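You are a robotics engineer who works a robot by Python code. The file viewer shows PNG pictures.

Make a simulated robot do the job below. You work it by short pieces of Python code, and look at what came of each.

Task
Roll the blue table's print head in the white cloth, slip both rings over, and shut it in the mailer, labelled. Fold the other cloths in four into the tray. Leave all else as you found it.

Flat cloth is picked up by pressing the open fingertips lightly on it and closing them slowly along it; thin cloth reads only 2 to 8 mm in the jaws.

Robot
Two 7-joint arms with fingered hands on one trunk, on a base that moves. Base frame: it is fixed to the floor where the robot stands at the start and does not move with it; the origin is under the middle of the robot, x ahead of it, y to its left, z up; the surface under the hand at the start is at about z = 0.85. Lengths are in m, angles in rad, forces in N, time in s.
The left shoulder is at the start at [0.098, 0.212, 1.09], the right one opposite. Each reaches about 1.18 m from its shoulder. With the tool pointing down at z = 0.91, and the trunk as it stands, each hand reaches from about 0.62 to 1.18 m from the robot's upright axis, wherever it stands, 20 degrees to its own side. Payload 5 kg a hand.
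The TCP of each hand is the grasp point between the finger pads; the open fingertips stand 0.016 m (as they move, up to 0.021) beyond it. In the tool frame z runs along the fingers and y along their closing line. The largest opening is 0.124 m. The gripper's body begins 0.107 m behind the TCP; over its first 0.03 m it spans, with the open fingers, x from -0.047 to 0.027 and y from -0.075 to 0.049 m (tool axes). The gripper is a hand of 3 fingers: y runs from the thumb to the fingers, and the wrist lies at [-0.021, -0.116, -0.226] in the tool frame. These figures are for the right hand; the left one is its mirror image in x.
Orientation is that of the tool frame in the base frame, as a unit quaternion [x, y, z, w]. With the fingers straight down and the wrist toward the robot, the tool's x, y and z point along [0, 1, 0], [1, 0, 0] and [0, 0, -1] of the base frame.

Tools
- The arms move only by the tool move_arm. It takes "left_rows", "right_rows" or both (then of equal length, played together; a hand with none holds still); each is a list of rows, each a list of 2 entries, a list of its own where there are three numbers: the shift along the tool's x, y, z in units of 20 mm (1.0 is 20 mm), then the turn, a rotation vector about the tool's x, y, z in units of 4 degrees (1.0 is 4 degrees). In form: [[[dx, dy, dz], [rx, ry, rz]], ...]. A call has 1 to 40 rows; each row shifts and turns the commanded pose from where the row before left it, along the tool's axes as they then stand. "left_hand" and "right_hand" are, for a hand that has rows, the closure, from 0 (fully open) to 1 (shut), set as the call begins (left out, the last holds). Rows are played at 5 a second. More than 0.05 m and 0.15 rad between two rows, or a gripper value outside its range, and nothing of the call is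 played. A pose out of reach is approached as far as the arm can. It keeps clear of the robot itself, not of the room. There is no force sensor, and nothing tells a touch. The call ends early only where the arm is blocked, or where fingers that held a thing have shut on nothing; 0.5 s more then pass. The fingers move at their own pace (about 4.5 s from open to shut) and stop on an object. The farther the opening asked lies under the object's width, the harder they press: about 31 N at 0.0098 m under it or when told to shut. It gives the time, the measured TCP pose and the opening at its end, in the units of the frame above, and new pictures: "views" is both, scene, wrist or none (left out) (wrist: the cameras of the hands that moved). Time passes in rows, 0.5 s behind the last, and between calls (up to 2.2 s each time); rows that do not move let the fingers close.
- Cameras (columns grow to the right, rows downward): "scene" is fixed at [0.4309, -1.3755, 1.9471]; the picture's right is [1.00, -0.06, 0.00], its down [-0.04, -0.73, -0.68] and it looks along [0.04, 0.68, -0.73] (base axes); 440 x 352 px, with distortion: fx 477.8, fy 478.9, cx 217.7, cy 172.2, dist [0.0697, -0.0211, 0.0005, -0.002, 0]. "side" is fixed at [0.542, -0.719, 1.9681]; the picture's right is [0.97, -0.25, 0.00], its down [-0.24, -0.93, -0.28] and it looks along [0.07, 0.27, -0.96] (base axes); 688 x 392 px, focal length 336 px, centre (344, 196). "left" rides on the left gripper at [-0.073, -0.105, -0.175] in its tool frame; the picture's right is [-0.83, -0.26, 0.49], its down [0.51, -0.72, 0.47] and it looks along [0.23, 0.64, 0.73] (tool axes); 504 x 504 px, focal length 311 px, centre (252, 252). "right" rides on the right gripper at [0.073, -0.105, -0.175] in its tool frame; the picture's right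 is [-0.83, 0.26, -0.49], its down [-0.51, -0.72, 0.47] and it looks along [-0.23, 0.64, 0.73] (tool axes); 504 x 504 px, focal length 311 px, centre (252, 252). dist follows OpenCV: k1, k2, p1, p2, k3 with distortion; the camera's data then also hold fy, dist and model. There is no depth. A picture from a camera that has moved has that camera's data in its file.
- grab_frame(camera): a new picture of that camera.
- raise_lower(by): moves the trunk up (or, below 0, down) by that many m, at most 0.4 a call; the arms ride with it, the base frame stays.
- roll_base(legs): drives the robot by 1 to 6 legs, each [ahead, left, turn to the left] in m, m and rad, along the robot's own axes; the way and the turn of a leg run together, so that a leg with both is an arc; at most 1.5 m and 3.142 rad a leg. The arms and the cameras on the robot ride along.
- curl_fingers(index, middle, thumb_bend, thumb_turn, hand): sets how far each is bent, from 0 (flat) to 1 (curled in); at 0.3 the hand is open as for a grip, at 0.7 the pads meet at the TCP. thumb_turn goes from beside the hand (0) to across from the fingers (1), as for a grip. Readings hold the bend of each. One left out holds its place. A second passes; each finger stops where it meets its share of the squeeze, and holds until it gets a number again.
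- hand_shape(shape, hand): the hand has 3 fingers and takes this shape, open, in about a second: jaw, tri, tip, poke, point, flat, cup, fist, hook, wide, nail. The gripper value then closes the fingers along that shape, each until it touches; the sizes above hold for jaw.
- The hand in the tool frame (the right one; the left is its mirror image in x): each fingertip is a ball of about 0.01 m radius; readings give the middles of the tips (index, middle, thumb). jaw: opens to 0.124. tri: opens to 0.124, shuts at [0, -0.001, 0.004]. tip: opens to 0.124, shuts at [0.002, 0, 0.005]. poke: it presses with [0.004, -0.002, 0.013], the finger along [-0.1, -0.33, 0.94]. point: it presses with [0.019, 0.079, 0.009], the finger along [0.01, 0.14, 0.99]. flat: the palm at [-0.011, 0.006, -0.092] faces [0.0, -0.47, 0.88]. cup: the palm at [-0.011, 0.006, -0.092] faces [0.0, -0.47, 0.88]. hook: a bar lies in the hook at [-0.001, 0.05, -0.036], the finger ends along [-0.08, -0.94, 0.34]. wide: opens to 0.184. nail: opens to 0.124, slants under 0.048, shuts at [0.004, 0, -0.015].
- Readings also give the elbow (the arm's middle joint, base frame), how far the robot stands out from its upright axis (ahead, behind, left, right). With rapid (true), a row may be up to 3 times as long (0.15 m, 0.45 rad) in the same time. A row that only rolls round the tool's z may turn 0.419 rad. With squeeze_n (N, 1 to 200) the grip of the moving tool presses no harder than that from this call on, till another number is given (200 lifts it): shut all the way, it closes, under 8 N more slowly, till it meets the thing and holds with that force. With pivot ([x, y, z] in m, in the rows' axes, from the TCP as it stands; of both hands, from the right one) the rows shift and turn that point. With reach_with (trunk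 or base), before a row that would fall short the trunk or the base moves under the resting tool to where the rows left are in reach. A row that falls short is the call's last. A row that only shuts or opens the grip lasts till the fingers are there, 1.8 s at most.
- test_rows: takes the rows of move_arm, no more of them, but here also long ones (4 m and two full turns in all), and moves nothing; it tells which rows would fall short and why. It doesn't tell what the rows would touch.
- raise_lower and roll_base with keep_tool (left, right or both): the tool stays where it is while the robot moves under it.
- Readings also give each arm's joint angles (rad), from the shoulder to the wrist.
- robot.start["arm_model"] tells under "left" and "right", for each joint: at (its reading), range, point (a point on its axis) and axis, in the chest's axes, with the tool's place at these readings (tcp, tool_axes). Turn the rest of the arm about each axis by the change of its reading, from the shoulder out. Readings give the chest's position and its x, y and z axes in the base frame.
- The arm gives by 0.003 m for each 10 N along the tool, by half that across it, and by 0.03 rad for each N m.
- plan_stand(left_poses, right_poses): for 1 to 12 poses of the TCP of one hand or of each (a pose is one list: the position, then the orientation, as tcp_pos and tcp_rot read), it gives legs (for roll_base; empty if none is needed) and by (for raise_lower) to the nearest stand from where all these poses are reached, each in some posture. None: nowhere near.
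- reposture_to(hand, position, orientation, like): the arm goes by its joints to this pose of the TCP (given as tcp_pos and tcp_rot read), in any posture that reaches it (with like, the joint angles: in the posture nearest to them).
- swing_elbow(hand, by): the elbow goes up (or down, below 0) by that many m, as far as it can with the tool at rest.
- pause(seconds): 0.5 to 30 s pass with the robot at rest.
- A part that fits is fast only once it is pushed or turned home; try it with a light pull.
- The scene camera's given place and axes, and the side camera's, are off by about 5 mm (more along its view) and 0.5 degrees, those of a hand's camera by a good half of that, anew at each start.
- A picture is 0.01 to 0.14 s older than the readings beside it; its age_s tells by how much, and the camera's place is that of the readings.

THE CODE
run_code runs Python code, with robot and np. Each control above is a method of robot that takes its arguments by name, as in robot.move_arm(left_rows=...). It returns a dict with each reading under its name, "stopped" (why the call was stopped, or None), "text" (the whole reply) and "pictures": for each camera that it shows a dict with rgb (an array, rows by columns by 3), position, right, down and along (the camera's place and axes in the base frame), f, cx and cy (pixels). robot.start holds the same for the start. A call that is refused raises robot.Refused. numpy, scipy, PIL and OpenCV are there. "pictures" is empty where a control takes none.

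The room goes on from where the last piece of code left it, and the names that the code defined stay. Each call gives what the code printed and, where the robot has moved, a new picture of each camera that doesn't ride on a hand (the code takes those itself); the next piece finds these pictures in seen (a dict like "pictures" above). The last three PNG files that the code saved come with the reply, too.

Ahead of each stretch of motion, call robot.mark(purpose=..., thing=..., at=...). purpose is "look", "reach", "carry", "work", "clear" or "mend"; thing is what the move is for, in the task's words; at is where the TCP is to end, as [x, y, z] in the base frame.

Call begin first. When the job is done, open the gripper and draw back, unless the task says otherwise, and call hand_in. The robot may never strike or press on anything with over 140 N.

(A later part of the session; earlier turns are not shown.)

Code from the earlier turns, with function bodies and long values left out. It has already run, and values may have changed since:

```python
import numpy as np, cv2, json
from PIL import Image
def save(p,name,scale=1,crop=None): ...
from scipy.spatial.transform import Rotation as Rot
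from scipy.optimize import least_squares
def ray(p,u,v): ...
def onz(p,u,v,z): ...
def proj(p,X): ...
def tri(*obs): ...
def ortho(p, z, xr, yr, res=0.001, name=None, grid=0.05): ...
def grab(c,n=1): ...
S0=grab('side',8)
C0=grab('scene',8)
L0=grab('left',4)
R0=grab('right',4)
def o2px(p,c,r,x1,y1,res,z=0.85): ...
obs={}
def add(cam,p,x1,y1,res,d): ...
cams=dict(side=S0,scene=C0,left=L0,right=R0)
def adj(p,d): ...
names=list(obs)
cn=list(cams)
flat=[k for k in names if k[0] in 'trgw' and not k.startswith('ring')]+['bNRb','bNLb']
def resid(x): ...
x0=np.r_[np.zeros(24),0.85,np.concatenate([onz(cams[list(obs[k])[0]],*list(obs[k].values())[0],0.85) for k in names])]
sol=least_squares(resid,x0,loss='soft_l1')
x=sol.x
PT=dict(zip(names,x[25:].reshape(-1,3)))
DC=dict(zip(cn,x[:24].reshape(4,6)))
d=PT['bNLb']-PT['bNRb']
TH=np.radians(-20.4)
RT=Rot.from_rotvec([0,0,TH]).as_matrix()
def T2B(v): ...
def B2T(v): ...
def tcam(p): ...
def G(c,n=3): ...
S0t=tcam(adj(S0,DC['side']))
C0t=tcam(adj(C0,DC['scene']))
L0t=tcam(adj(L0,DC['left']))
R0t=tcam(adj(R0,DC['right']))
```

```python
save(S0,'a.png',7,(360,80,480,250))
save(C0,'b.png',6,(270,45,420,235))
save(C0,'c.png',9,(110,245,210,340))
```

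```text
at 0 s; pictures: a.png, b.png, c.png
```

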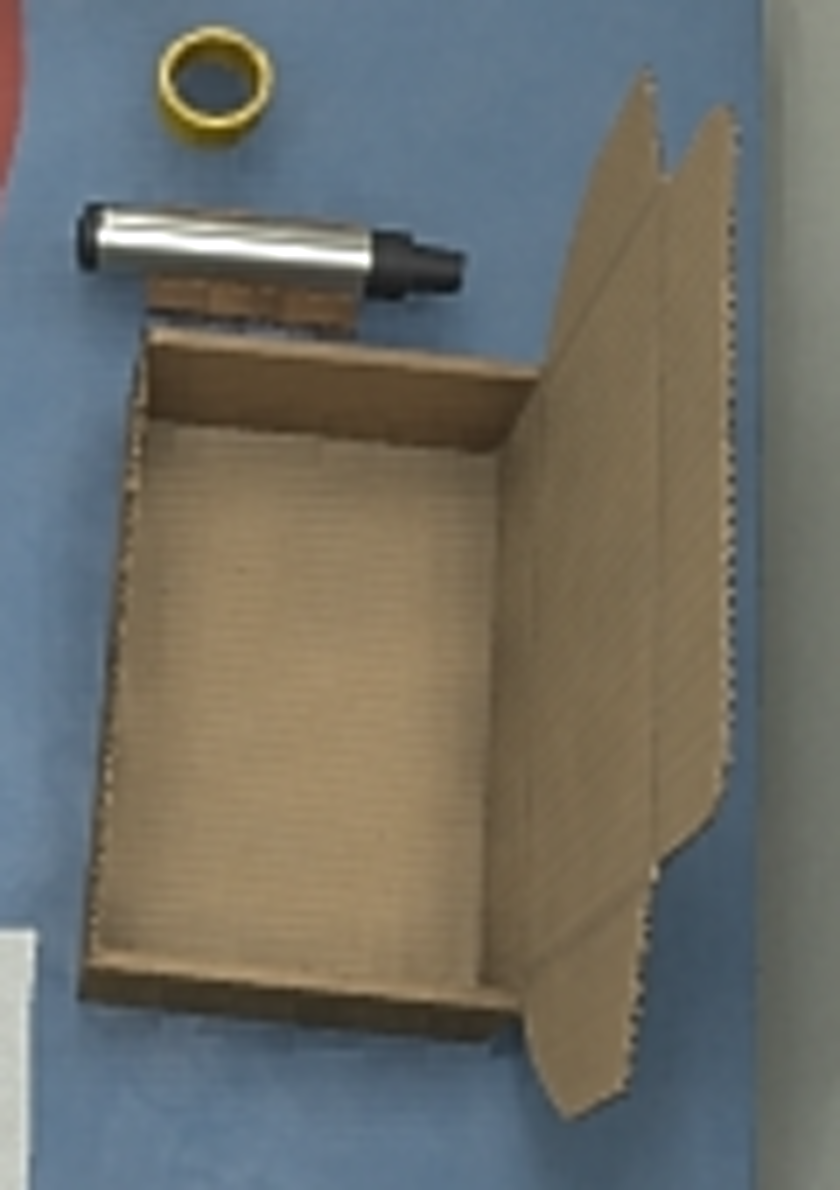

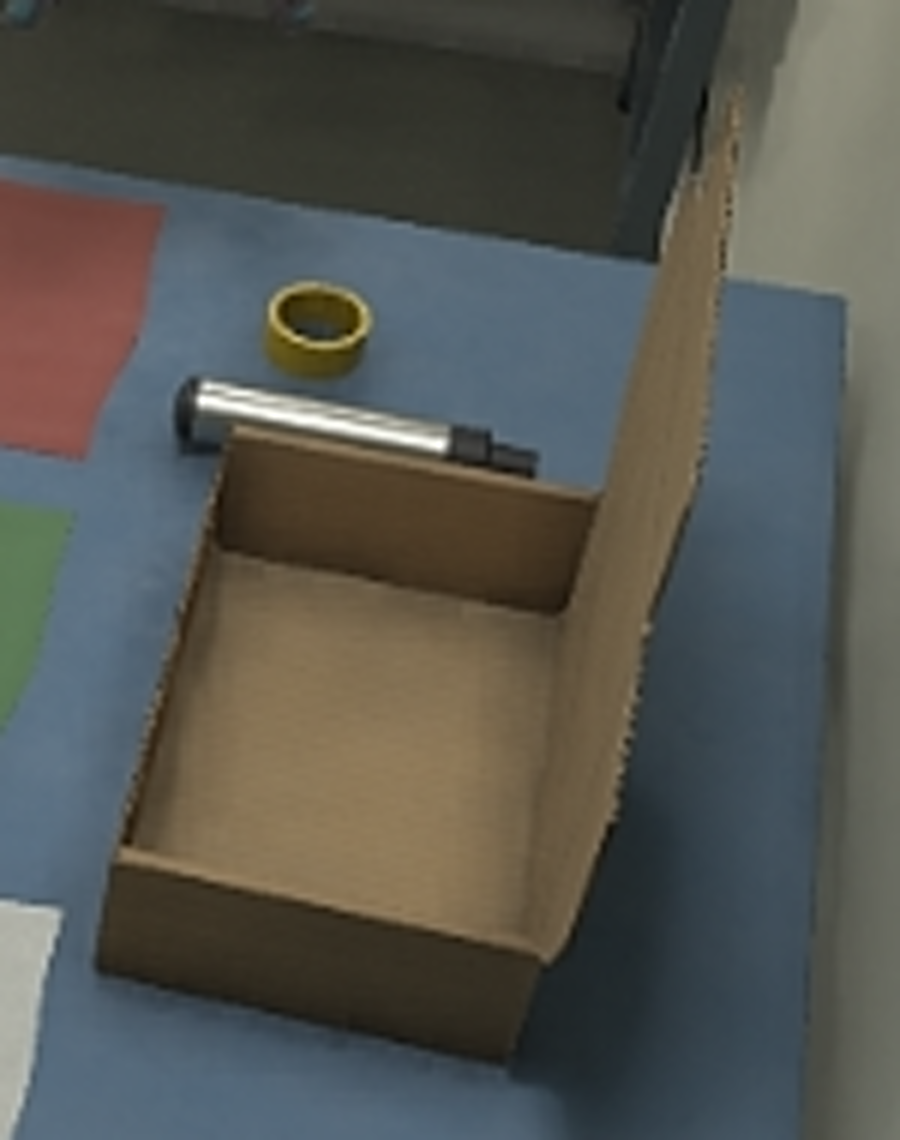

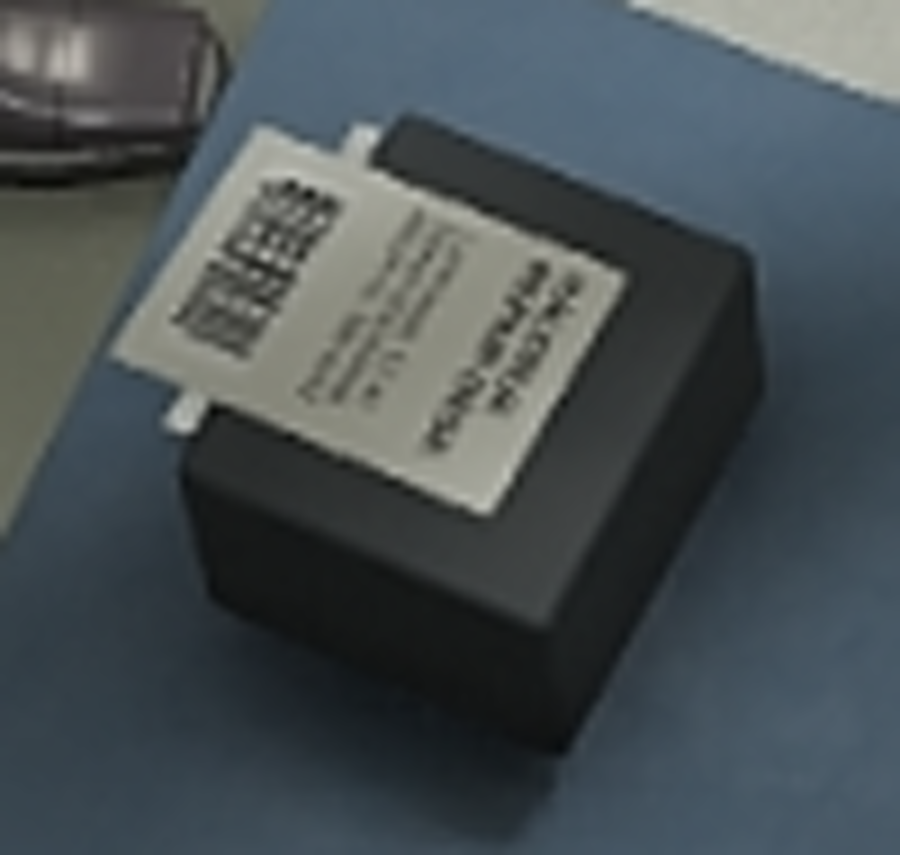

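```python
def px(u,v,s,x0=0,y0=0): return ((u+.5)/s-.5+x0,(v+.5)/s-.5+y0)
sa=lambda u,v:(S0t,*px(u,v,7,360,80)); sb=lambda u,v:(C0t,*px(u,v,6,270,45)); sc=lambda u,v:(C0t,*px(u,v,9,110,245))
rr=lambda u,v:(R0t,*px(u,v,2)); ll=lambda u,v:(L0t,*px(u,v,2))
def pt(n,*o):
    X,e=tri(*o); print(n,np.round(X,4),e); return X
pt('hingeR',sa(522,990),rr(468,228),sb(545,955))
pt('hingeL',sa(545,372),ll(842,258),sb(600,497))
pt('lidTR',sa(655,872),sb(648,630))
pt('wingR1',sa(570,1118),rr(646,108))
pt('wingR1b',sa(625,1090),rr(646,108))
pt('wingR2',sa(570,1118),rr(582,205))
pt('wingL1',sa(648,70),ll(662,75))
pt('wingL1',sa(600,150),ll(700,198))
pt('tuckTL',sa(735,125),sb(742,90))
pt('tuckTR',sa(725,790),sb(700,480))
pt('NRt',sa(90,960),rr(297,287),sb(120,852))
pt('NLt',sa(148,330),ll(922,516),sb(233,428))
pt('FRb',rr(437,300),sb(510,1065))
save(S0,'a.png',10,(240,300,320,375))
save(S0,'b.png',10,(340,300,430,392))
```

```text
hingeR [ 1.018  -0.2416  0.9291] [0.0029, 0.0018, 0.0022]
hingeL [1.0151 0.0649 0.9366] [0.0016, 0.0019, 0.0005]
lidTR [ 1.0154 -0.2357  1.1259] [0.0002, 0.0002]
wingR1 [ 0.9931 -0.3214  1.0968] [0.0044, 0.0044]
wingR1b [ 1.0159 -0.3112  1.0906] [0.0006, 0.0006]
wingR2 [ 1.0162 -0.3118  1.0155] [0.0009, 0.0009]
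wingL1 [1.018  0.132  1.0904] [0.0002, 0.0002]
wingL1 [1.0165 0.1344 1.0186] [0.0027, 0.0027]
tuckTL [1.0157 0.0302 1.2068] [0.0, 0.0]
tuckTR [ 1.0168 -0.2251  1.1976] [0.0, 0.0]
NRt [ 0.8223 -0.2468  0.9359] [0.0015, 0.0006, 0.0019]
NLt [0.8242 0.0691 0.9345] [0.0007, 0.0008, 0.0007]
FRb [ 1.0188 -0.2502  0.8536] [0.0004, 0.0004]
at 0 s; pictures: a.png, b.png
```

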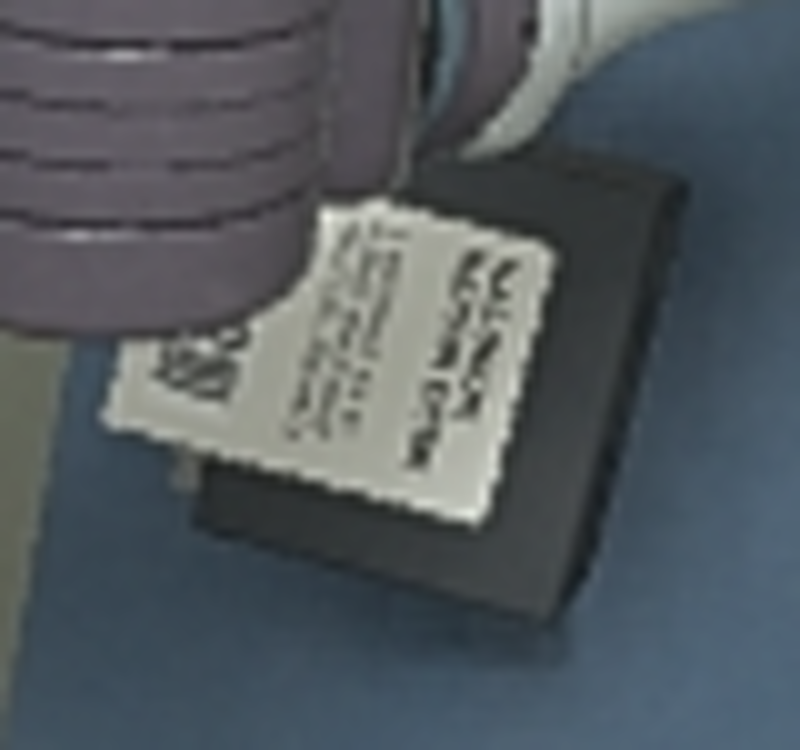

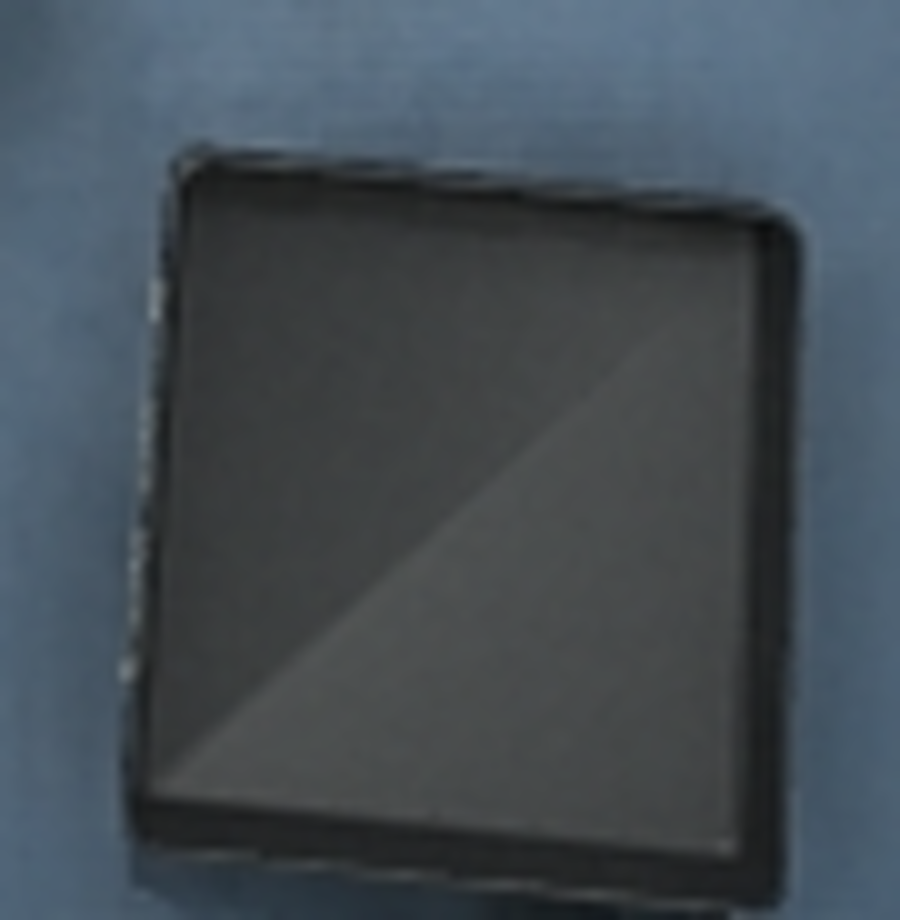

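```python
sa2=lambda u,v:(S0t,*px(u,v,10,240,300)); sa3=lambda u,v:(S0t,*px(u,v,10,340,300))
pt('labFL',sa2(558,245),sc(632,272)); pt('labFR',sa2(485,528),sc(490,517)); pt('labNR',sa2(100,425),sc(108,358))
pt('dispFR',sa2(550,620),sc(550,630)); pt('dispFL',sa2(690,175),sc(752,252)); pt('dispNR',sa2(192,525),sc(182,470))
print('labNL',onz(*sc(257,125),0.93))
sc3=lambda u,v:(C0t,*px(u,v,3))
pt('trayNL',sa3(180,152),sc3(770,858)); pt('trayFL',sa3(800,210),sc3(1002,912))
print(onz(*sa3(130,840),0.89),onz(*sa3(785,905),0.89))
def plane_view(p,origin,ux,uy,w,h,res,name=None):
    i=np.arange(int(w/res))*res; j=np.arange(int(h/res))*res
    W=np.array(origin)+i[None,:,None]*np.array(ux)+j[:,None,None]*np.array(uy)
    uv=proj(p,W).astype(np.float32)
    im=cv2.remap(np.ascontiguousarray(p['rgb']),uv[...,0],uv[...,1],cv2.INTER_CUBIC)
    if name: Image.fromarray(im).save(name)
    return im
ims=[plane_view(p,[1.016,0.2,1.25],[0,-1,0],[0,0,-1],0.58,0.40,0.001) for p in(S0t,L0t,R0t)]
Image.fromarray(np.vstack([np.hstack(ims[1:]),np.hstack([ims[0],ims[0]*0])])).save('a.png')
```

```text
labFL [ 0.6228 -0.5883  0.9231] [0.0003, 0.0003]
labFR [ 0.6128 -0.6657  0.924 ] [0.0007, 0.0007]
labNR [ 0.4981 -0.6506  0.9211] [0.0, 0.0]
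dispFR [ 0.6357 -0.6881  0.9193] [0.0009, 0.0009]
dispFL [ 0.6535 -0.5668  0.9125] [0.0046, 0.0046]
dispNR [ 0.5293 -0.6742  0.9199] [0.0004, 0.0004]
labNL [ 0.51042247 -0.57854756  0.93      ]
trayNL [ 0.8038 -0.5453  0.891 ] [0.0005, 0.0005]
trayFL [ 0.9899 -0.5419  0.899 ] [0.0002, 0.0002]
[ 0.80647728 -0.73378547  0.89      ] [ 0.99531767 -0.73081115  0.89      ]
at 0 s; pictures: a.png
```

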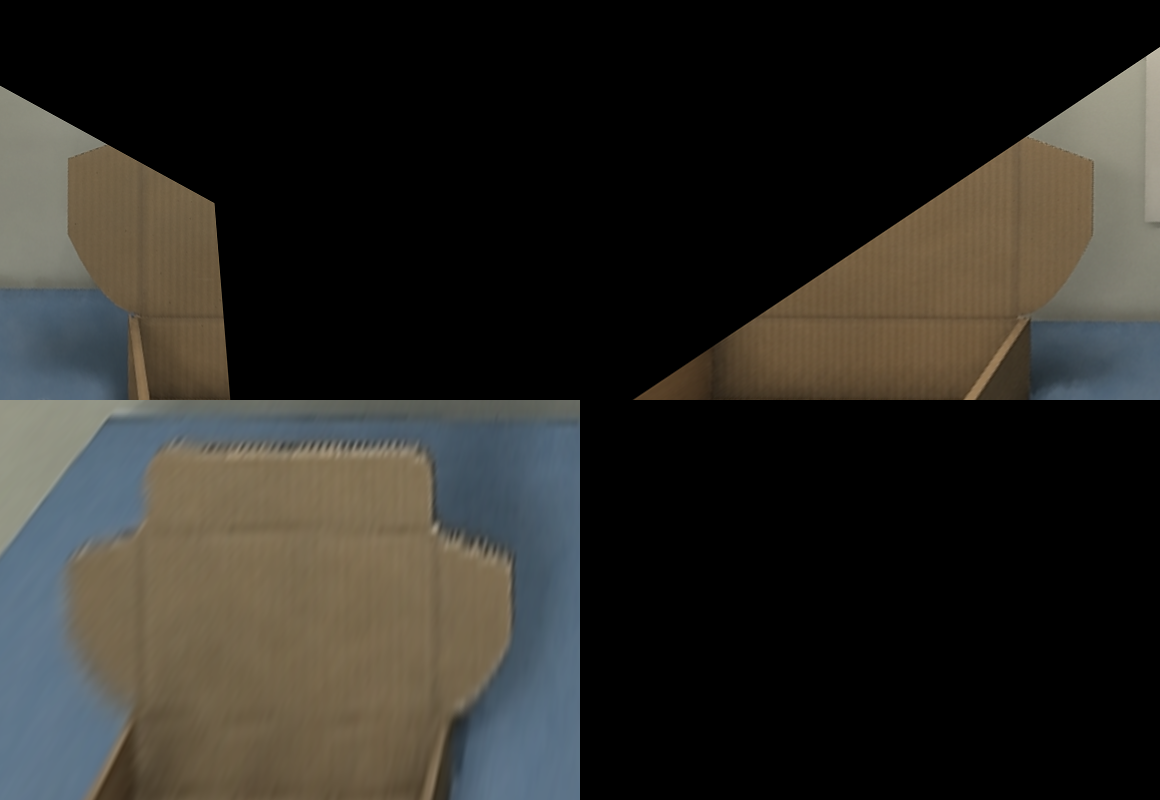

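```python
from scipy.spatial.transform import Slerp
R_DOWN=np.array([[0,1,0],[1,0,0],[0,0,-1.]]).T   # columns: tool x,y,z in table frame (fingers down, wrist to robot)
def Rz(d): return Rot.from_euler('z',d,degrees=True).as_matrix()
def Rx(d): return Rot.from_euler('x',d,degrees=True).as_matrix()
def Ry(d): return Rot.from_euler('y',d,degrees=True).as_matrix()
def ori(yaw=0,pitch=0,roll=0):
    # yaw about vertical (left +); pitch>0: tool z tips forward (toward tool y); roll about tool y
    return Rz(yaw)@R_DOWN@Rx(-pitch)@Ry(roll)
print(np.round(ori(0,28),2))
def pose7(p,R): return list(map(float,T2B(p)))+list(map(float,Rot.from_matrix(RT@R).as_quat()))
ST={}; CMD={}
def upd(r):
    for k,v in r.items():
        if k not in('pictures',): ST[k]=v
def meas(h): return B2T(ST[h+'_tcp_pos']), RT.T@Rot.from_quat(ST[h+'_tcp_rot']).as_matrix()
def sync(h=None):
    for k in([h] if h else['left','right']): CMD[k]=meas(k)
upd(robot.start); sync()
AM=robot.start['arm_model']
def fk(h,q,chest=None):
    m=AM[h]; R=np.eye(3); t=np.zeros(3); pts=[]; axs=[]
    for i in range(7):
        p=np.array(m['point'][i]); a=np.array(m['axis'][i]); a=a/np.linalg.norm(a)
        pts.append(R@p+t); axs.append(R@a)
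        Ri=Rot.from_rotvec(a*(q[i]-m['at'][i])).as_matrix()
        t=R@(p-Ri@p)+t; R=R@Ri
    tcp=R@np.array(m['tcp'])+t; Rt=R@np.array(m['tool_axes']).T
    cp,cR=chest if chest is not None else cur_chest()
    return cp+cR@tcp, cR@Rt, cp+np.array(pts)@cR.T, np.array(axs)@cR.T
def cur_chest(): return B2T(ST['chest position']), RT.T@np.array(ST['chest axes']).T
for h in('left','right'):
    p,R,pts,ax=fk(h,ST[h+'_joint angles']); print(h,np.round(p,4),np.round(meas(h)[0],4)); print(np.round(R-meas(h)[1],3)); print(np.round((pts-p)@R,3)); print(np.round(ax[-1]@R,3))
    print(np.linalg.norm(pts[3]-pts[1]),np.linalg.norm(pts[5]-pts[3]))
bw=-0.338
Lp=[pose7([0.885,0.154,0.868],ori(-90,10)),pose7([0.595,bw,0.87],ori(0)),pose7([0.51,bw+0.08,0.865],ori(-90)),pose7([0.63,bw+0.08,0.88],ori(-90))]
Rp=[pose7([0.51,bw-0.08,0.865],ori(90)),pose7([0.63,bw-0.08,0.88],ori(90)),pose7([0.848,-0.443,0.87],ori(0)),pose7([0.5,bw,0.87],ori(0,28)),pose7([0.8,bw,0.87],ori(0,28))]
r=robot.plan_stand(left_poses=Lp,right_poses=Rp); print(r)
```

```text
[[ 0.    0.88  0.47]
 [ 1.    0.    0.  ]
 [ 0.    0.47 -0.88]]
left [0.7362 0.2167 1.0845] [0.7363 0.217  1.0848]
[[ 0.  0.  0.]
 [ 0. -0.  0.]
 [ 0.  0.  0.]]
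[[ 0.181 -0.667 -0.007]
 [ 0.265 -0.667 -0.006]
 [ 0.324 -0.539 -0.03 ]
 [ 0.431 -0.227 -0.098]
 [ 0.306 -0.168 -0.144]
 [ 0.021 -0.116 -0.226]
 [ 0.021 -0.083 -0.182]]
[-0.    -0.602 -0.799]
0.47971169958068893 0.4430519820456368
right [ 0.682  -0.4713  1.0429] [ 0.6826 -0.4711  1.0436]
[[-0.    -0.    -0.001]
 [-0.     0.     0.   ]
 [ 0.001 -0.001  0.   ]]
[[ 0.552 -0.376 -0.05 ]
 [ 0.468 -0.376 -0.05 ]
 [ 0.37  -0.427 -0.141]
 [ 0.122 -0.516 -0.35 ]
 [ 0.056 -0.389 -0.324]
 [-0.021 -0.116 -0.226]
 [-0.021 -0.083 -0.182]]
[0.    0.602 0.799]
0.4797225595470706 0.4429656534350008
{'stopped': None, 'text': 'legs: [[0.3, -0.075, 0.0]]\nby: 0.2', 'legs': [[0.3, -0.075, 0.0]], 'by': 0.2, 'pictures': {}}
at 0 s; pictures: scene, side
```

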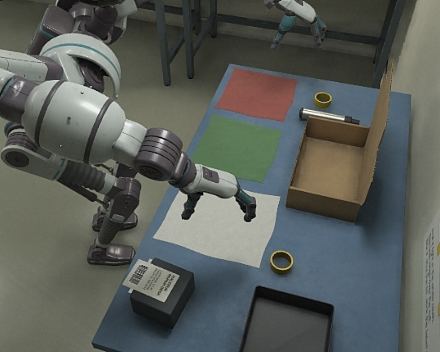

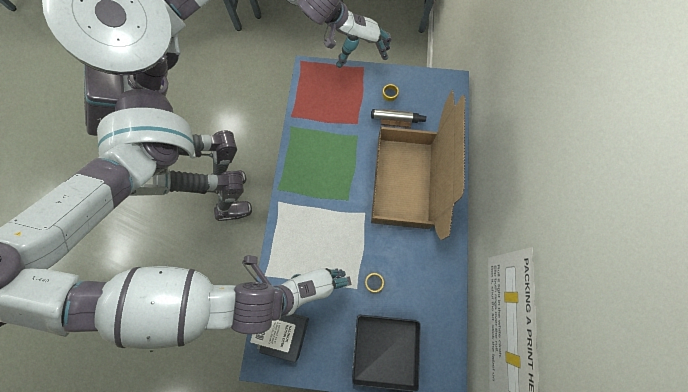

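```python
def toolview(p,h,plane='yz',off=0.0,res=0.0005,pose=None,rng=None):
    P0,R=pose if pose is not None else meas(h)
    if plane=='yz':
        y0,y1,z0,z1=rng or(-0.22,0.16,-0.32,0.04)
        im=plane_view(p,P0+R@np.array([off,y0,z0]),R[:,1],R[:,2],y1-y0,z1-z0,res)
    else:
        y0,y1,z0,z1=rng or(-0.22,0.16,-0.14,0.14)
        im=plane_view(p,P0+R@np.array([z0,y0,off]),R[:,1],R[:,0],y1-y0,z1-z0,res)
    ov=im.copy()
    for y in np.arange(np.ceil(y0/0.02)*0.02,y1,0.02):
        c=int(round((y-y0)/res)); cv2.line(ov,(c,0),(c,im.shape[0]),(0,255,255),1)
    for z in np.arange(np.ceil(z0/0.02)*0.02,z1,0.02):
        r=int(round((z-z0)/res)); cv2.line(ov,(0,r),(im.shape[1],r),(0,255,255),1)
    im=cv2.addWeighted(im,0.8,ov,0.2,0)
    for y in np.arange(np.ceil(y0/0.02)*0.02,y1,0.02): cv2.putText(im,'%d'%round(y*1000),(int((y-y0)/res),10),0,0.35,(255,255,0),1)
    for z in np.arange(np.ceil(z0/0.02)*0.02,z1,0.02): cv2.putText(im,'%d'%round(z*1000),(0,int((z-z0)/res)),0,0.35,(255,255,0),1)
    return im
Image.fromarray(np.hstack([toolview(C0t,'right'),toolview(C0t,'left')])).save('a.png')
Image.fromarray(np.hstack([toolview(S0t,'right','xy',-0.17),toolview(S0t,'left')[160:]])).save('b.png')
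```

```text
at 0 s; pictures: a.png, b.png
```

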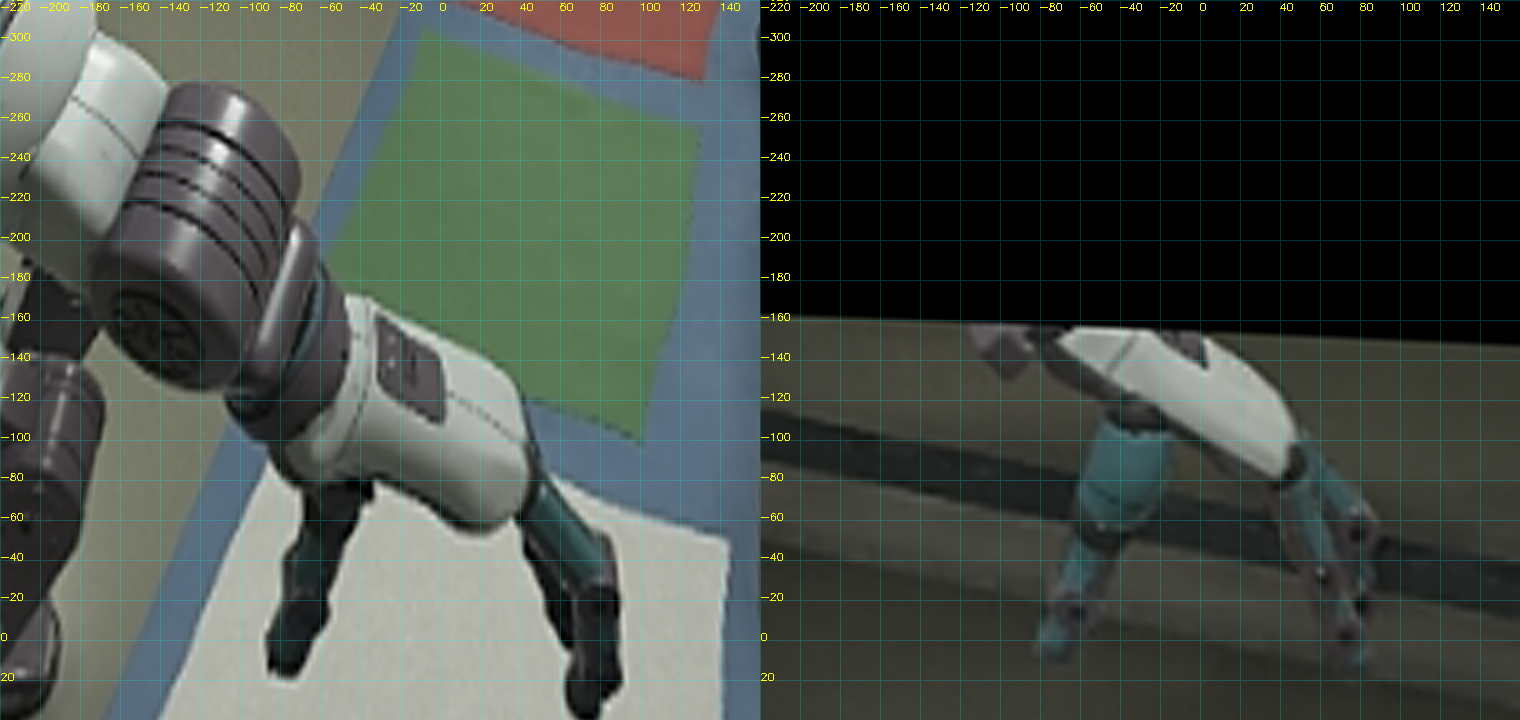

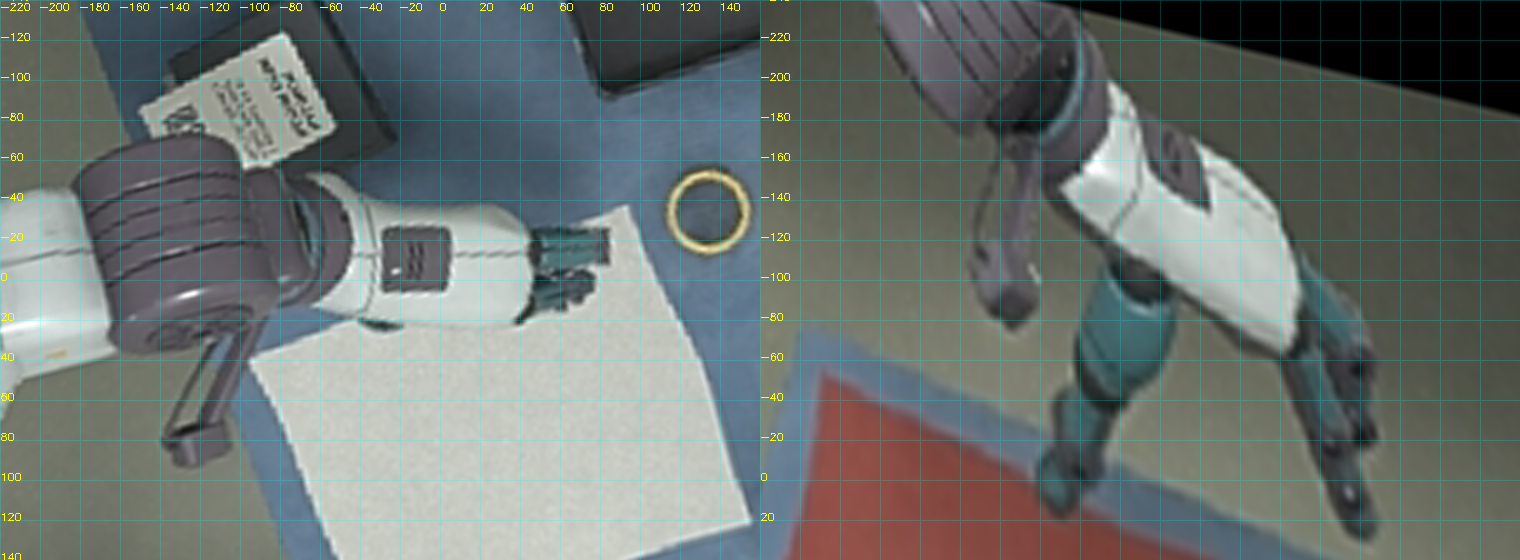

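```python
def slerp(R0,R1,t): return R0@Rot.from_rotvec(Rot.from_matrix(R0.T@R1).as_rotvec()*t).as_matrix()
def ang(R0,R1): return np.linalg.norm(Rot.from_matrix(R0.T@R1).as_rotvec())
def plan(paths,v=0.2,w=0.65,blend=0.3,start=None):
    """paths: {hand:[(p,R),...]} same length; v scalar or per-segment (m/s). returns {hand:[poses per row]}"""
    hs=list(paths); n=len(paths[hs[0]])
    W={h:[(start or CMD)[h]]+[(np.array(p,float),R) for p,R in paths[h]] for h in hs}
    vs=v if hasattr(v,'__len__') else [v]*n
    dur=[max(max(np.linalg.norm(W[h][i+1][0]-W[h][i][0])/vs[i],ang(W[h][i][1],W[h][i+1][1])/w) for h in hs)+1e-6 for i in range(n)]
    T=np.r_[0,np.cumsum(dur)]
    def at(h,t):
        t=min(max(t,0),T[-1]); i=min(np.searchsorted(T,t,side='right')-1,n-1); s=(t-T[i])/dur[i]
        return W[h][i][0]*(1-s)+W[h][i+1][0]*s, slerp(W[h][i][1],W[h][i+1][1],s)
    tot=T[-1]+blend; N=max(1,int(np.ceil(tot/0.2-1e-6))); out={}
    for h in hs:
        L=[]
        for k in range(1,N+1):
            t=k*tot/N; ts=np.linspace(t-blend,t,7) if blend>0 else [t]
            ps=[at(h,x) for x in ts]
            L.append((np.mean([p for p,R in ps],0),Rot.from_matrix([R for p,R in ps]).mean().as_matrix()))
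        L[-1]=W[h][-1]; out[h]=L
    return out
def torows(start,L):
    p,R=start; rows=[]
    for p1,R1 in L:
        rows.append([list(map(float,R.T@(p1-p)/0.02)),list(map(float,np.degrees(Rot.from_matrix(R.T@R1).as_rotvec())/4))]); p,R=p1,R1
    return rows
def eul(R):
    M=R@R_DOWN.T; z=R[:,2]; y=R[:,1]
    return 'z=%s y=%s'%(np.round(z,2),np.round(y,2))
def status(hs=('left','right')):
    for h in hs:
        p,R=meas(h)
        print(h,'tcp',np.round(p,4),eul(R),'err mm',np.round((p-CMD[h][0])*1000,1),'deg %.1f'%np.degrees(ang(R,CMD[h][1])),'w',ST[h+'_width'],'q',ST[h+'_joint angles'],'elb',np.round(B2T(ST[h+'_elbow']),2))
def play(pl,lh=None,rh=None,hold=0,quiet=False,**kw):
    hs=list(pl); pl={h:pl[h]+[pl[h][-1]]*hold for h in hs}; N=len(pl[hs[0]])
    for i in range(0,N,40):
        a=dict(kw)
        for h in hs: a[h+'_rows']=torows(CMD[h],pl[h][i:i+40])
        if i==0:
            if lh is not None: a['left_hand']=float(lh)
            if rh is not None: a['right_hand']=float(rh)
        r=robot.move_arm(**a); upd(r)
        for h in hs: CMD[h]=pl[h][i:i+40][-1]
        if r['stopped']:
            print('STOPPED:',r['stopped']); print(r['text'][:600]); status(hs)
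            for h in hs: sync(h)
            raise RuntimeError('stopped')
    if not quiet: print('rows',N,'t',ST['clock']); status(hs)
    return r
def _paths(left,right): return {h:x for h,x in(('left',left),('right',right)) if x}
def go(left=None,right=None,v=0.2,w=0.65,blend=0.3,**kw): return play(plan(_paths(left,right),v,w,blend),**kw)
def test(left=None,right=None,v=0.24,w=0.7):
    pl=plan(_paths(left,right),v,w,0)
    N=len(list(pl.values())[0]); k=int(np.ceil(N/40))
    a={h+'_rows':torows(CMD[h],pl[h][::-1][::k][::-1]) for h in pl}
    r=robot.test_rows(**a); print('test(%d rows, step %d):'%(N,k),r['text']); return r
def grip(lh=None,rh=None,n=1,**kw):
    pl={h:[CMD[h]]*n for h,c in(('left',lh),('right',rh)) if c is not None}
    return play(pl,lh=lh,rh=rh,**kw)
def mark(purpose,thing,at): robot.mark(purpose=purpose,thing=thing,at=[float(x) for x in T2B(at)])
def ik(h,p,R,q0,chest,w_mid=0.0,iters=60):
    q=np.array(q0,float); rg=np.array(AM[h]['range']); mid=rg.mean(1); span=rg[:,1]-rg[:,0]
    for it in range(iters):
        pp,RR,pts,ax=fk(h,q,chest)
        e=np.r_[p-pp,Rot.from_matrix(R@RR.T).as_rotvec()*0.3]
        if np.linalg.norm(e)<1e-4 and it>3: break
        J=np.vstack([np.cross(ax,pp-pts).T,ax.T*0.3])
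        Jp=J.T@np.linalg.inv(J@J.T+1e-4*np.eye(6))
        dq=Jp@e+(np.eye(7)-Jp@J)@(-w_mid*((q-mid)/(span/2))**5)
        dq*=min(1,0.3/np.abs(dq).max()); q=np.clip(q+dq,rg[:,0],rg[:,1])
    return q,np.linalg.norm(e),pts
test(left=[([0.885,0.16,0.98],ori(-90)),([0.885,0.154,0.874],ori(-90)),([0.885,0.154,1.0],ori(-90))])
test(left=[([0.885,0.16,0.98],ori(-90)),([0.7,0.0,1.0],ori(-45)),([0.6,-0.338,0.88],ori(0))])
```

```text
test(19 rows, step 1): every row is in reach
left fingertips at the last pose, as now bent (base frame): [[0.85, -0.227, 0.996], [0.873, -0.237, 0.995], [0.908, -0.096, 0.998]]
test(28 rows, step 1): left hand would fall short: row 28 (row 28: joint 2 at its end (1 is at the shoulder); short by 0.039 m and 0.07 rad; no clear posture reaches the last pose from here; it does with the base -0.071 m ahead and -0.071 to the left; it does with the tool turned by [-0.244, 0.087, 0.0] rad about the base axes; with reach_with the robot looks for a place from which the rows are in reach)
left fingertips at the last pose, as now bent (base frame): [[0.508, -0.559, 0.877], [0.518, -0.536, 0.876], [0.377, -0.501, 0.879]]
at 0 s; pictures: scene, side
```

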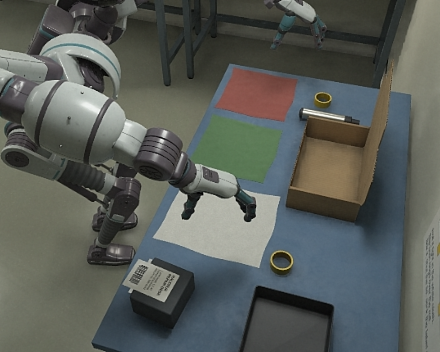

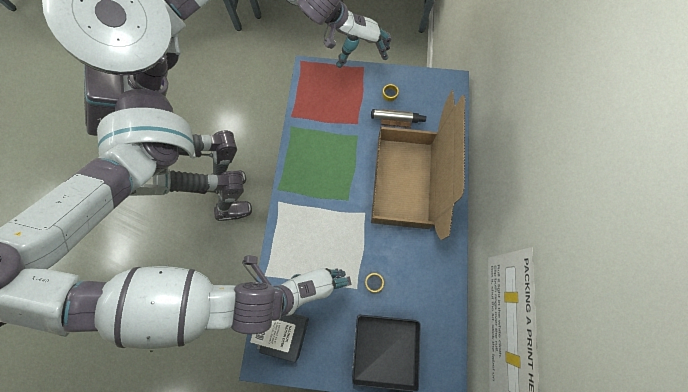

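```python
mark('reach','print head',[0.887,0.154,0.874])
go(left=[([0.86,0.17,1.02],ori(-70)),([0.887,0.156,0.945],ori(-90))],lh=0.48)
print(ST['left_fingertips'],ST['left_bend'])
L1=G('left'); save(L1,'a.png',2)
ortho(L1,0.8665,(0.76,1.04),(0.04,0.30),0.0003,'b.png',grid=0.02)
```

```text
rows 17 t 4.0
left tcp [0.8863 0.1556 0.9457] z=[ 0. -0. -1.] y=[ 0. -1.  0.] err mm [-0.7 -0.4  0.7] deg 0.2 w 0.0644 q [2.155, -0.026, -1.134, 0.658, 1.81, -1.588, -1.218] elb [0.48 0.36 1.08]
[[-0.0078, 0.0417, 0.0049], [0.0147, 0.0414, 0.0055], [0.0007, -0.0428, 0.0034]] [0.49, 0.49, 0.49, 1.0]
at 4 s; pictures: scene, side, a.png, b.png
```

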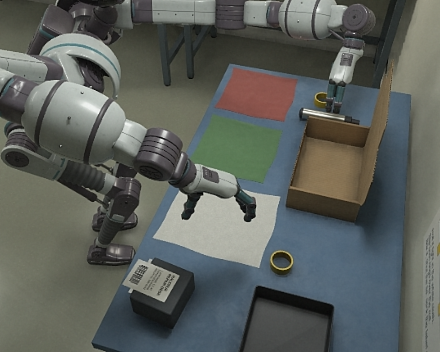

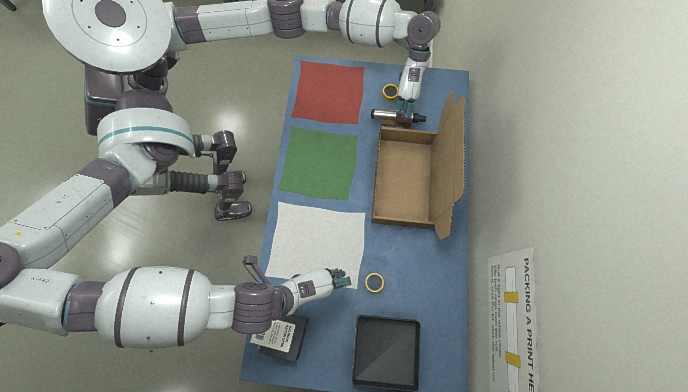

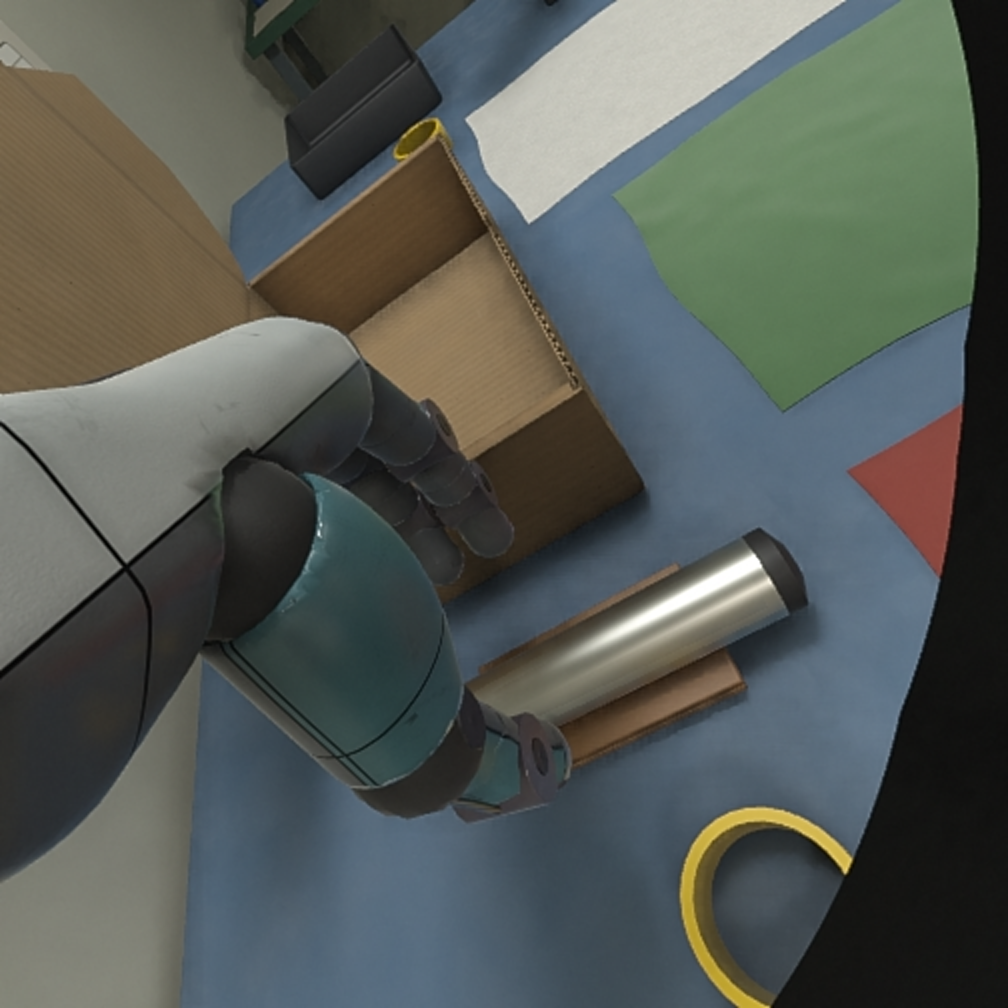

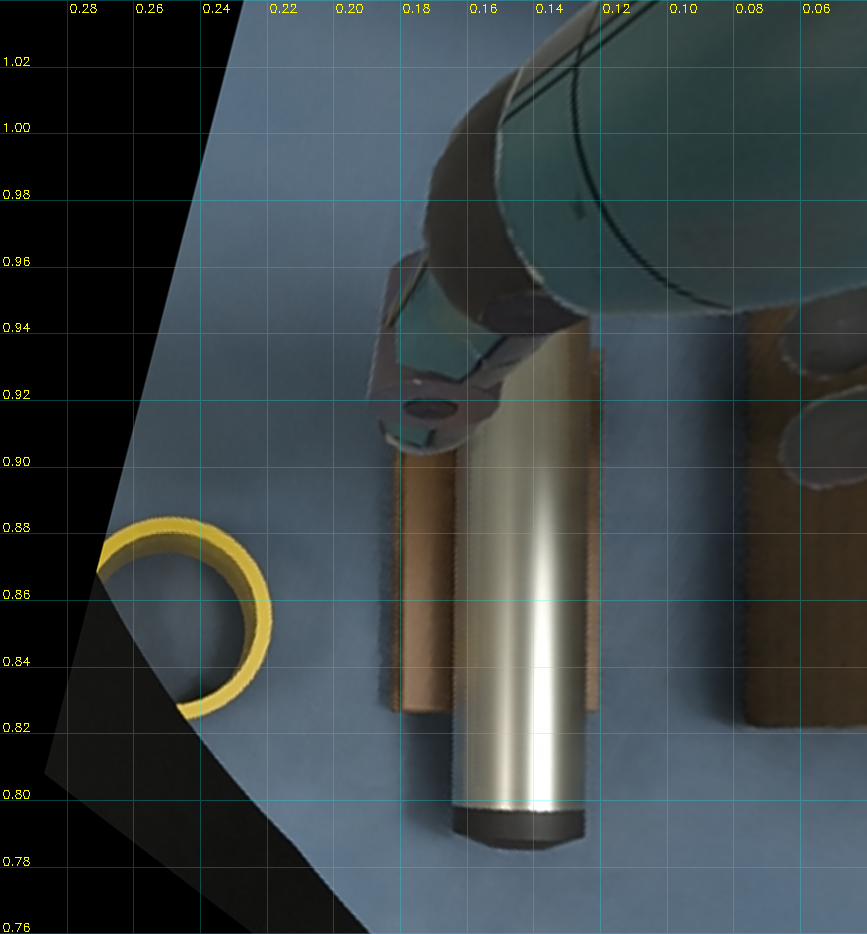

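```python
def tips(h):
    p,R=meas(h); return p+np.array(ST[h+'_fingertips'])@R.T
def draw(p,s=2,pts=(),balls=(),lines=(),crop=None,name=None):
    x0,y0,x1,y1=crop or (0,0,p['rgb'].shape[1],p['rgb'].shape[0])
    im=cv2.resize(np.ascontiguousarray(p['rgb'][y0:y1,x0:x1]),None,fx=s,fy=s,interpolation=cv2.INTER_CUBIC)
    f=lambda X:tuple(int(round(c)) for c in((proj(p,X)-[x0,y0]+.5)*s-.5))
    for X in pts: cv2.drawMarker(im,f(X),(255,0,255),cv2.MARKER_CROSS,10,1)
    for X,r in balls:
        d=(np.array(X)-p['position'])@p['along']; cv2.circle(im,f(X),int(round(r*p['f']/d*s)),(0,255,0),1)
    for Ls in lines:
        for A,B in zip(Ls[:-1],Ls[1:]): cv2.line(im,f(A),f(B),(255,0,0),1,cv2.LINE_AA)
    if name: Image.fromarray(im).save(name)
    return im
draw(L1,5,balls=[(X,0.01) for X in tips('left')],crop=(190,220,420,430),name='a.png')
# silhouette-centre lines of the head in 3 cameras -> axis (b,z)
def axis_bz(obs):
    A=[];y=[]
    for p,z,b1,b2 in obs:
        c=p['position']; t1=np.arctan2(b1-c[1],c[2]-z); t2=np.arctan2(b2-c[1],c[2]-z); t=(t1+t2)/2
        A.append([np.cos(t),np.sin(t)]); y.append(np.cos(t)*c[1]+np.sin(t)*c[2])
    s=np.linalg.lstsq(np.array(A),np.array(y),rcond=None)[0]
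    for (p,z,b1,b2) in obs:
        c=p['position']; t1=np.arctan2(b1-c[1],c[2]-z); t2=np.arctan2(b2-c[1],c[2]-z)
        print('dia',2*np.sin(abs(t1-t2)/2)*np.hypot(s[0]-c[1],s[1]-c[2]))
    return s,np.array(A)@s-y
print(axis_bz([(L1,0.8665,0.30-453*.0003,0.30-586*.0003),(L0t,0.87,0.34-421*.0004,0.34-510*.0004),(S0t,0.85,0.48-292*.001,0.48-333*.001)]))
```

```text
dia 0.0343338914456371
dia 0.03448996274851823
dia 0.03451793553646268
(array([0.15130483, 0.8792473 ]), array([ 0.00067472, -0.00136387,  0.00085822]))
at 4 s; pictures: a.png
```

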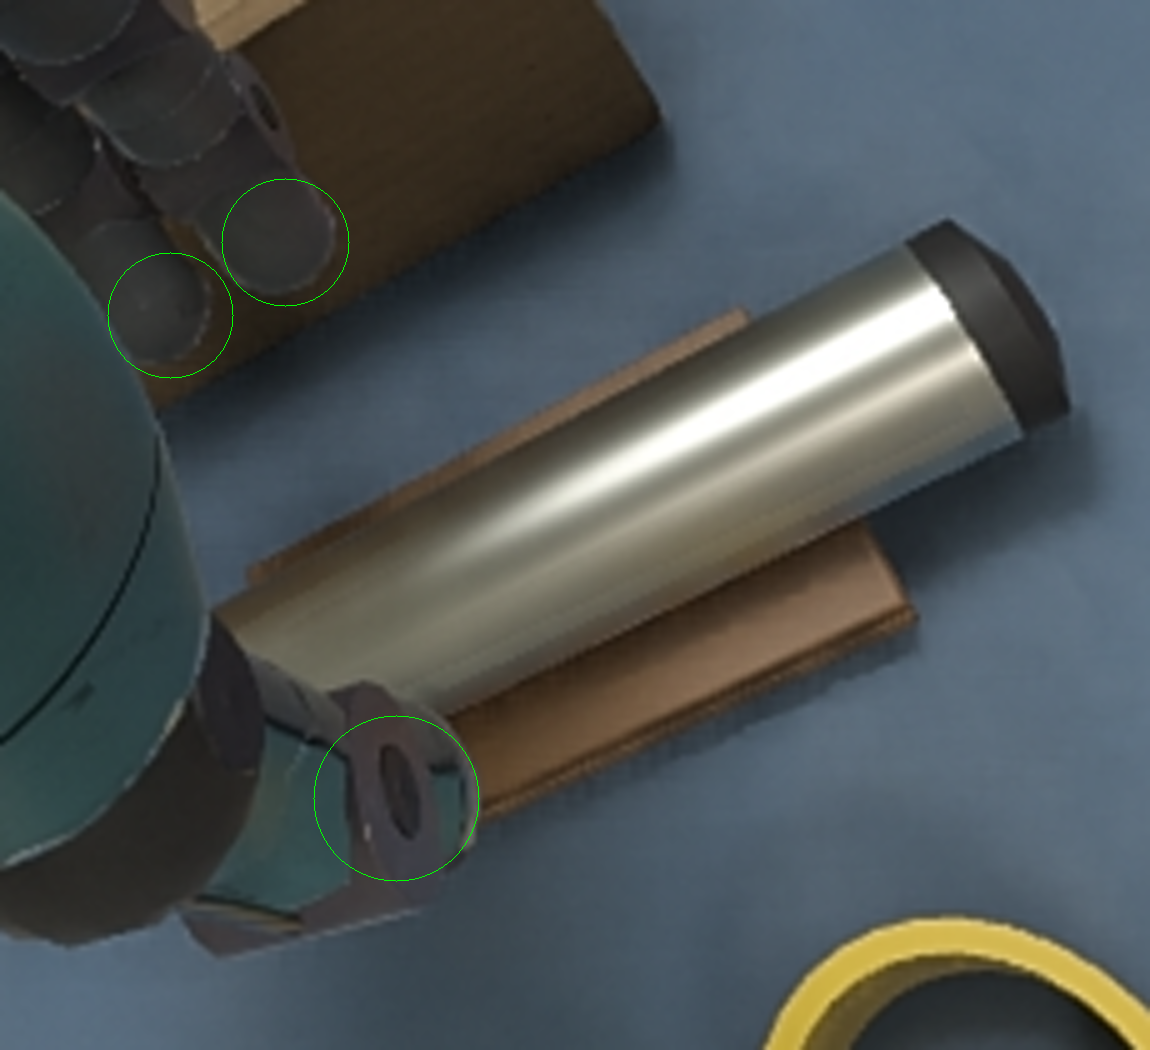

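```python
mark('reach','print head',[0.884,0.151,0.884])
go(left=[([0.884,0.151,0.92],ori(-90)),([0.884,0.151,0.884],ori(-90))],v=0.1)
grip(lh=1.0,squeeze_n=25)
print(ST['left_fingertips'],ST['left_bend'])
L2=G('left'); draw(L2,2,balls=[(X,0.01) for X in tips('left')],name='a.png')
```

```text
rows 5 t 5.4
left tcp [0.8842 0.1509 0.8844] z=[ 0.  0. -1.] y=[ 0. -1. -0.] err mm [ 0.2 -0.1  0.4] deg 0.2 w 0.0644 q [2.086, -0.003, -1.173, 0.714, 1.801, -1.522, -1.227] elb [0.48 0.37 1.05]
rows 1 t 7.6
left tcp [0.8841 0.1506 0.8846] z=[ 0.  0. -1.] y=[ 0. -1. -0.] err mm [ 0.1 -0.4  0.6] deg 0.2 w 0.0272 q [2.086, -0.003, -1.173, 0.714, 1.801, -1.522, -1.227] elb [0.48 0.37 1.05]
[[-0.0088, 0.0225, 0.0049], [0.0162, 0.0226, 0.0045], [0.0, -0.0253, 0.0028]] [0.62, 0.62, 0.6, 1.0]
at 8 s; pictures: scene, side, a.png
```

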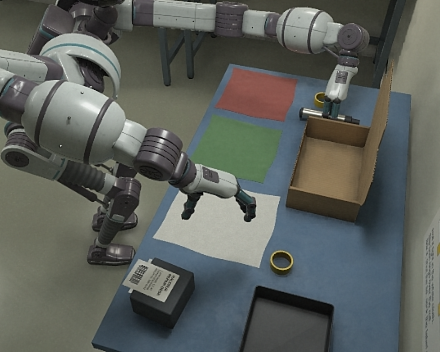

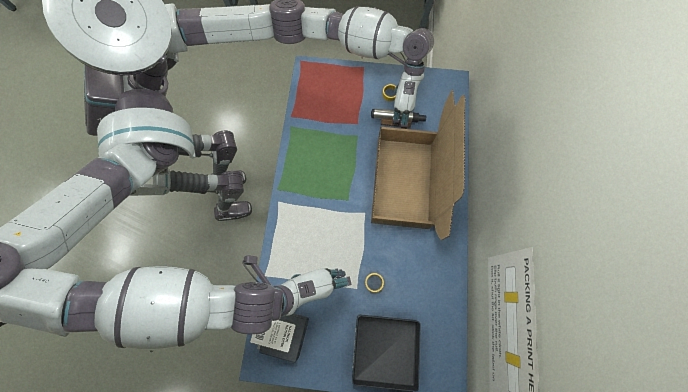

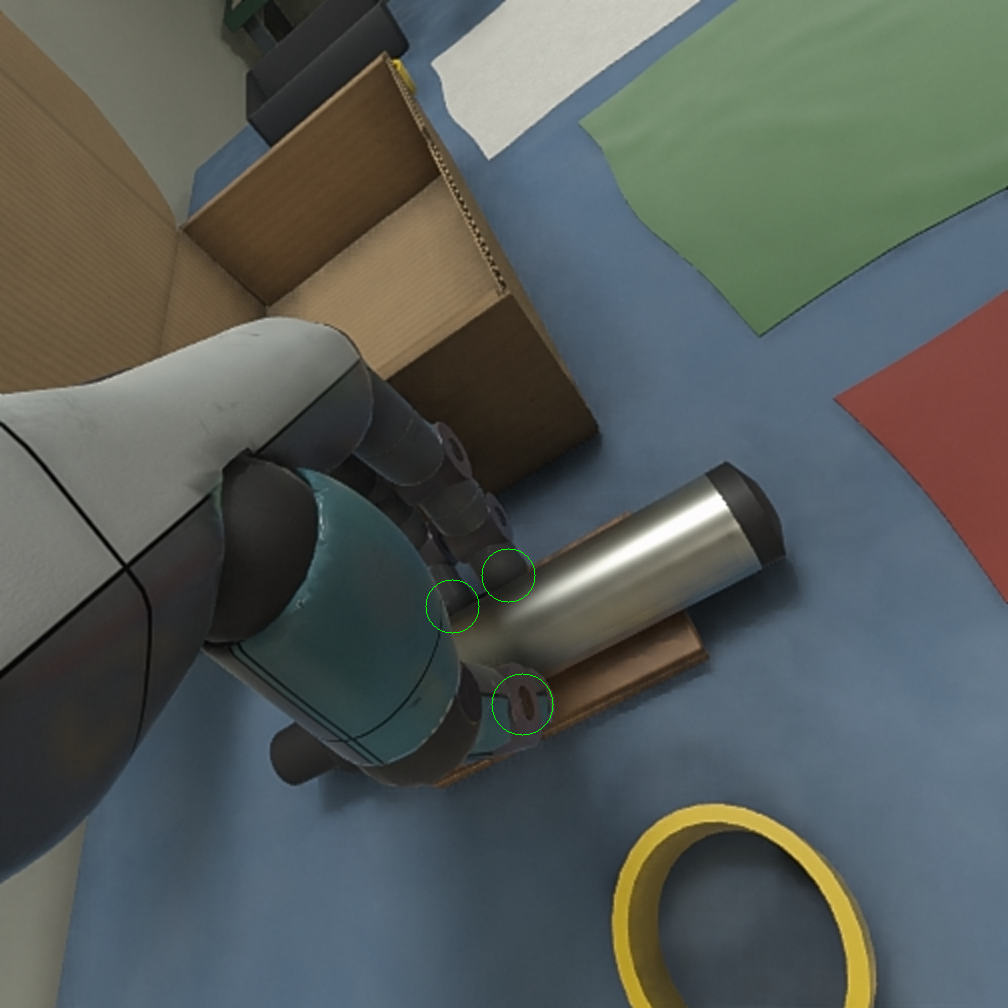

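```python
def circ(c,n,r,N=48):
    n=np.array(n,float)/np.linalg.norm(n); u=np.cross(n,[0.3,0.5,0.81]); u/=np.linalg.norm(u); v=np.cross(n,u)
    t=np.linspace(0,2*np.pi,N); return np.array(c)+r*(np.cos(t)[:,None]*u+np.sin(t)[:,None]*v)
L=[circ([a,0.151,0.879],[1,0,0],0.01725) for a in(0.7905,0.7995,0.884,0.937)]
a=draw(L2,5,balls=[(X,0.01) for X in tips('left')],lines=L,crop=(190,210,420,410))
b=draw(L1,5,lines=L,crop=(190,230,420,430))
Image.fromarray(a).save('a.png');Image.fromarray(b).save('b.png')
C1=G('scene',6); draw(C1,12,balls=[(X,0.01) for X in tips('left')],lines=L,crop=(290,70,370,130),name='c.png')
```

```text
at 8 s; pictures: a.png, b.png, c.png
```

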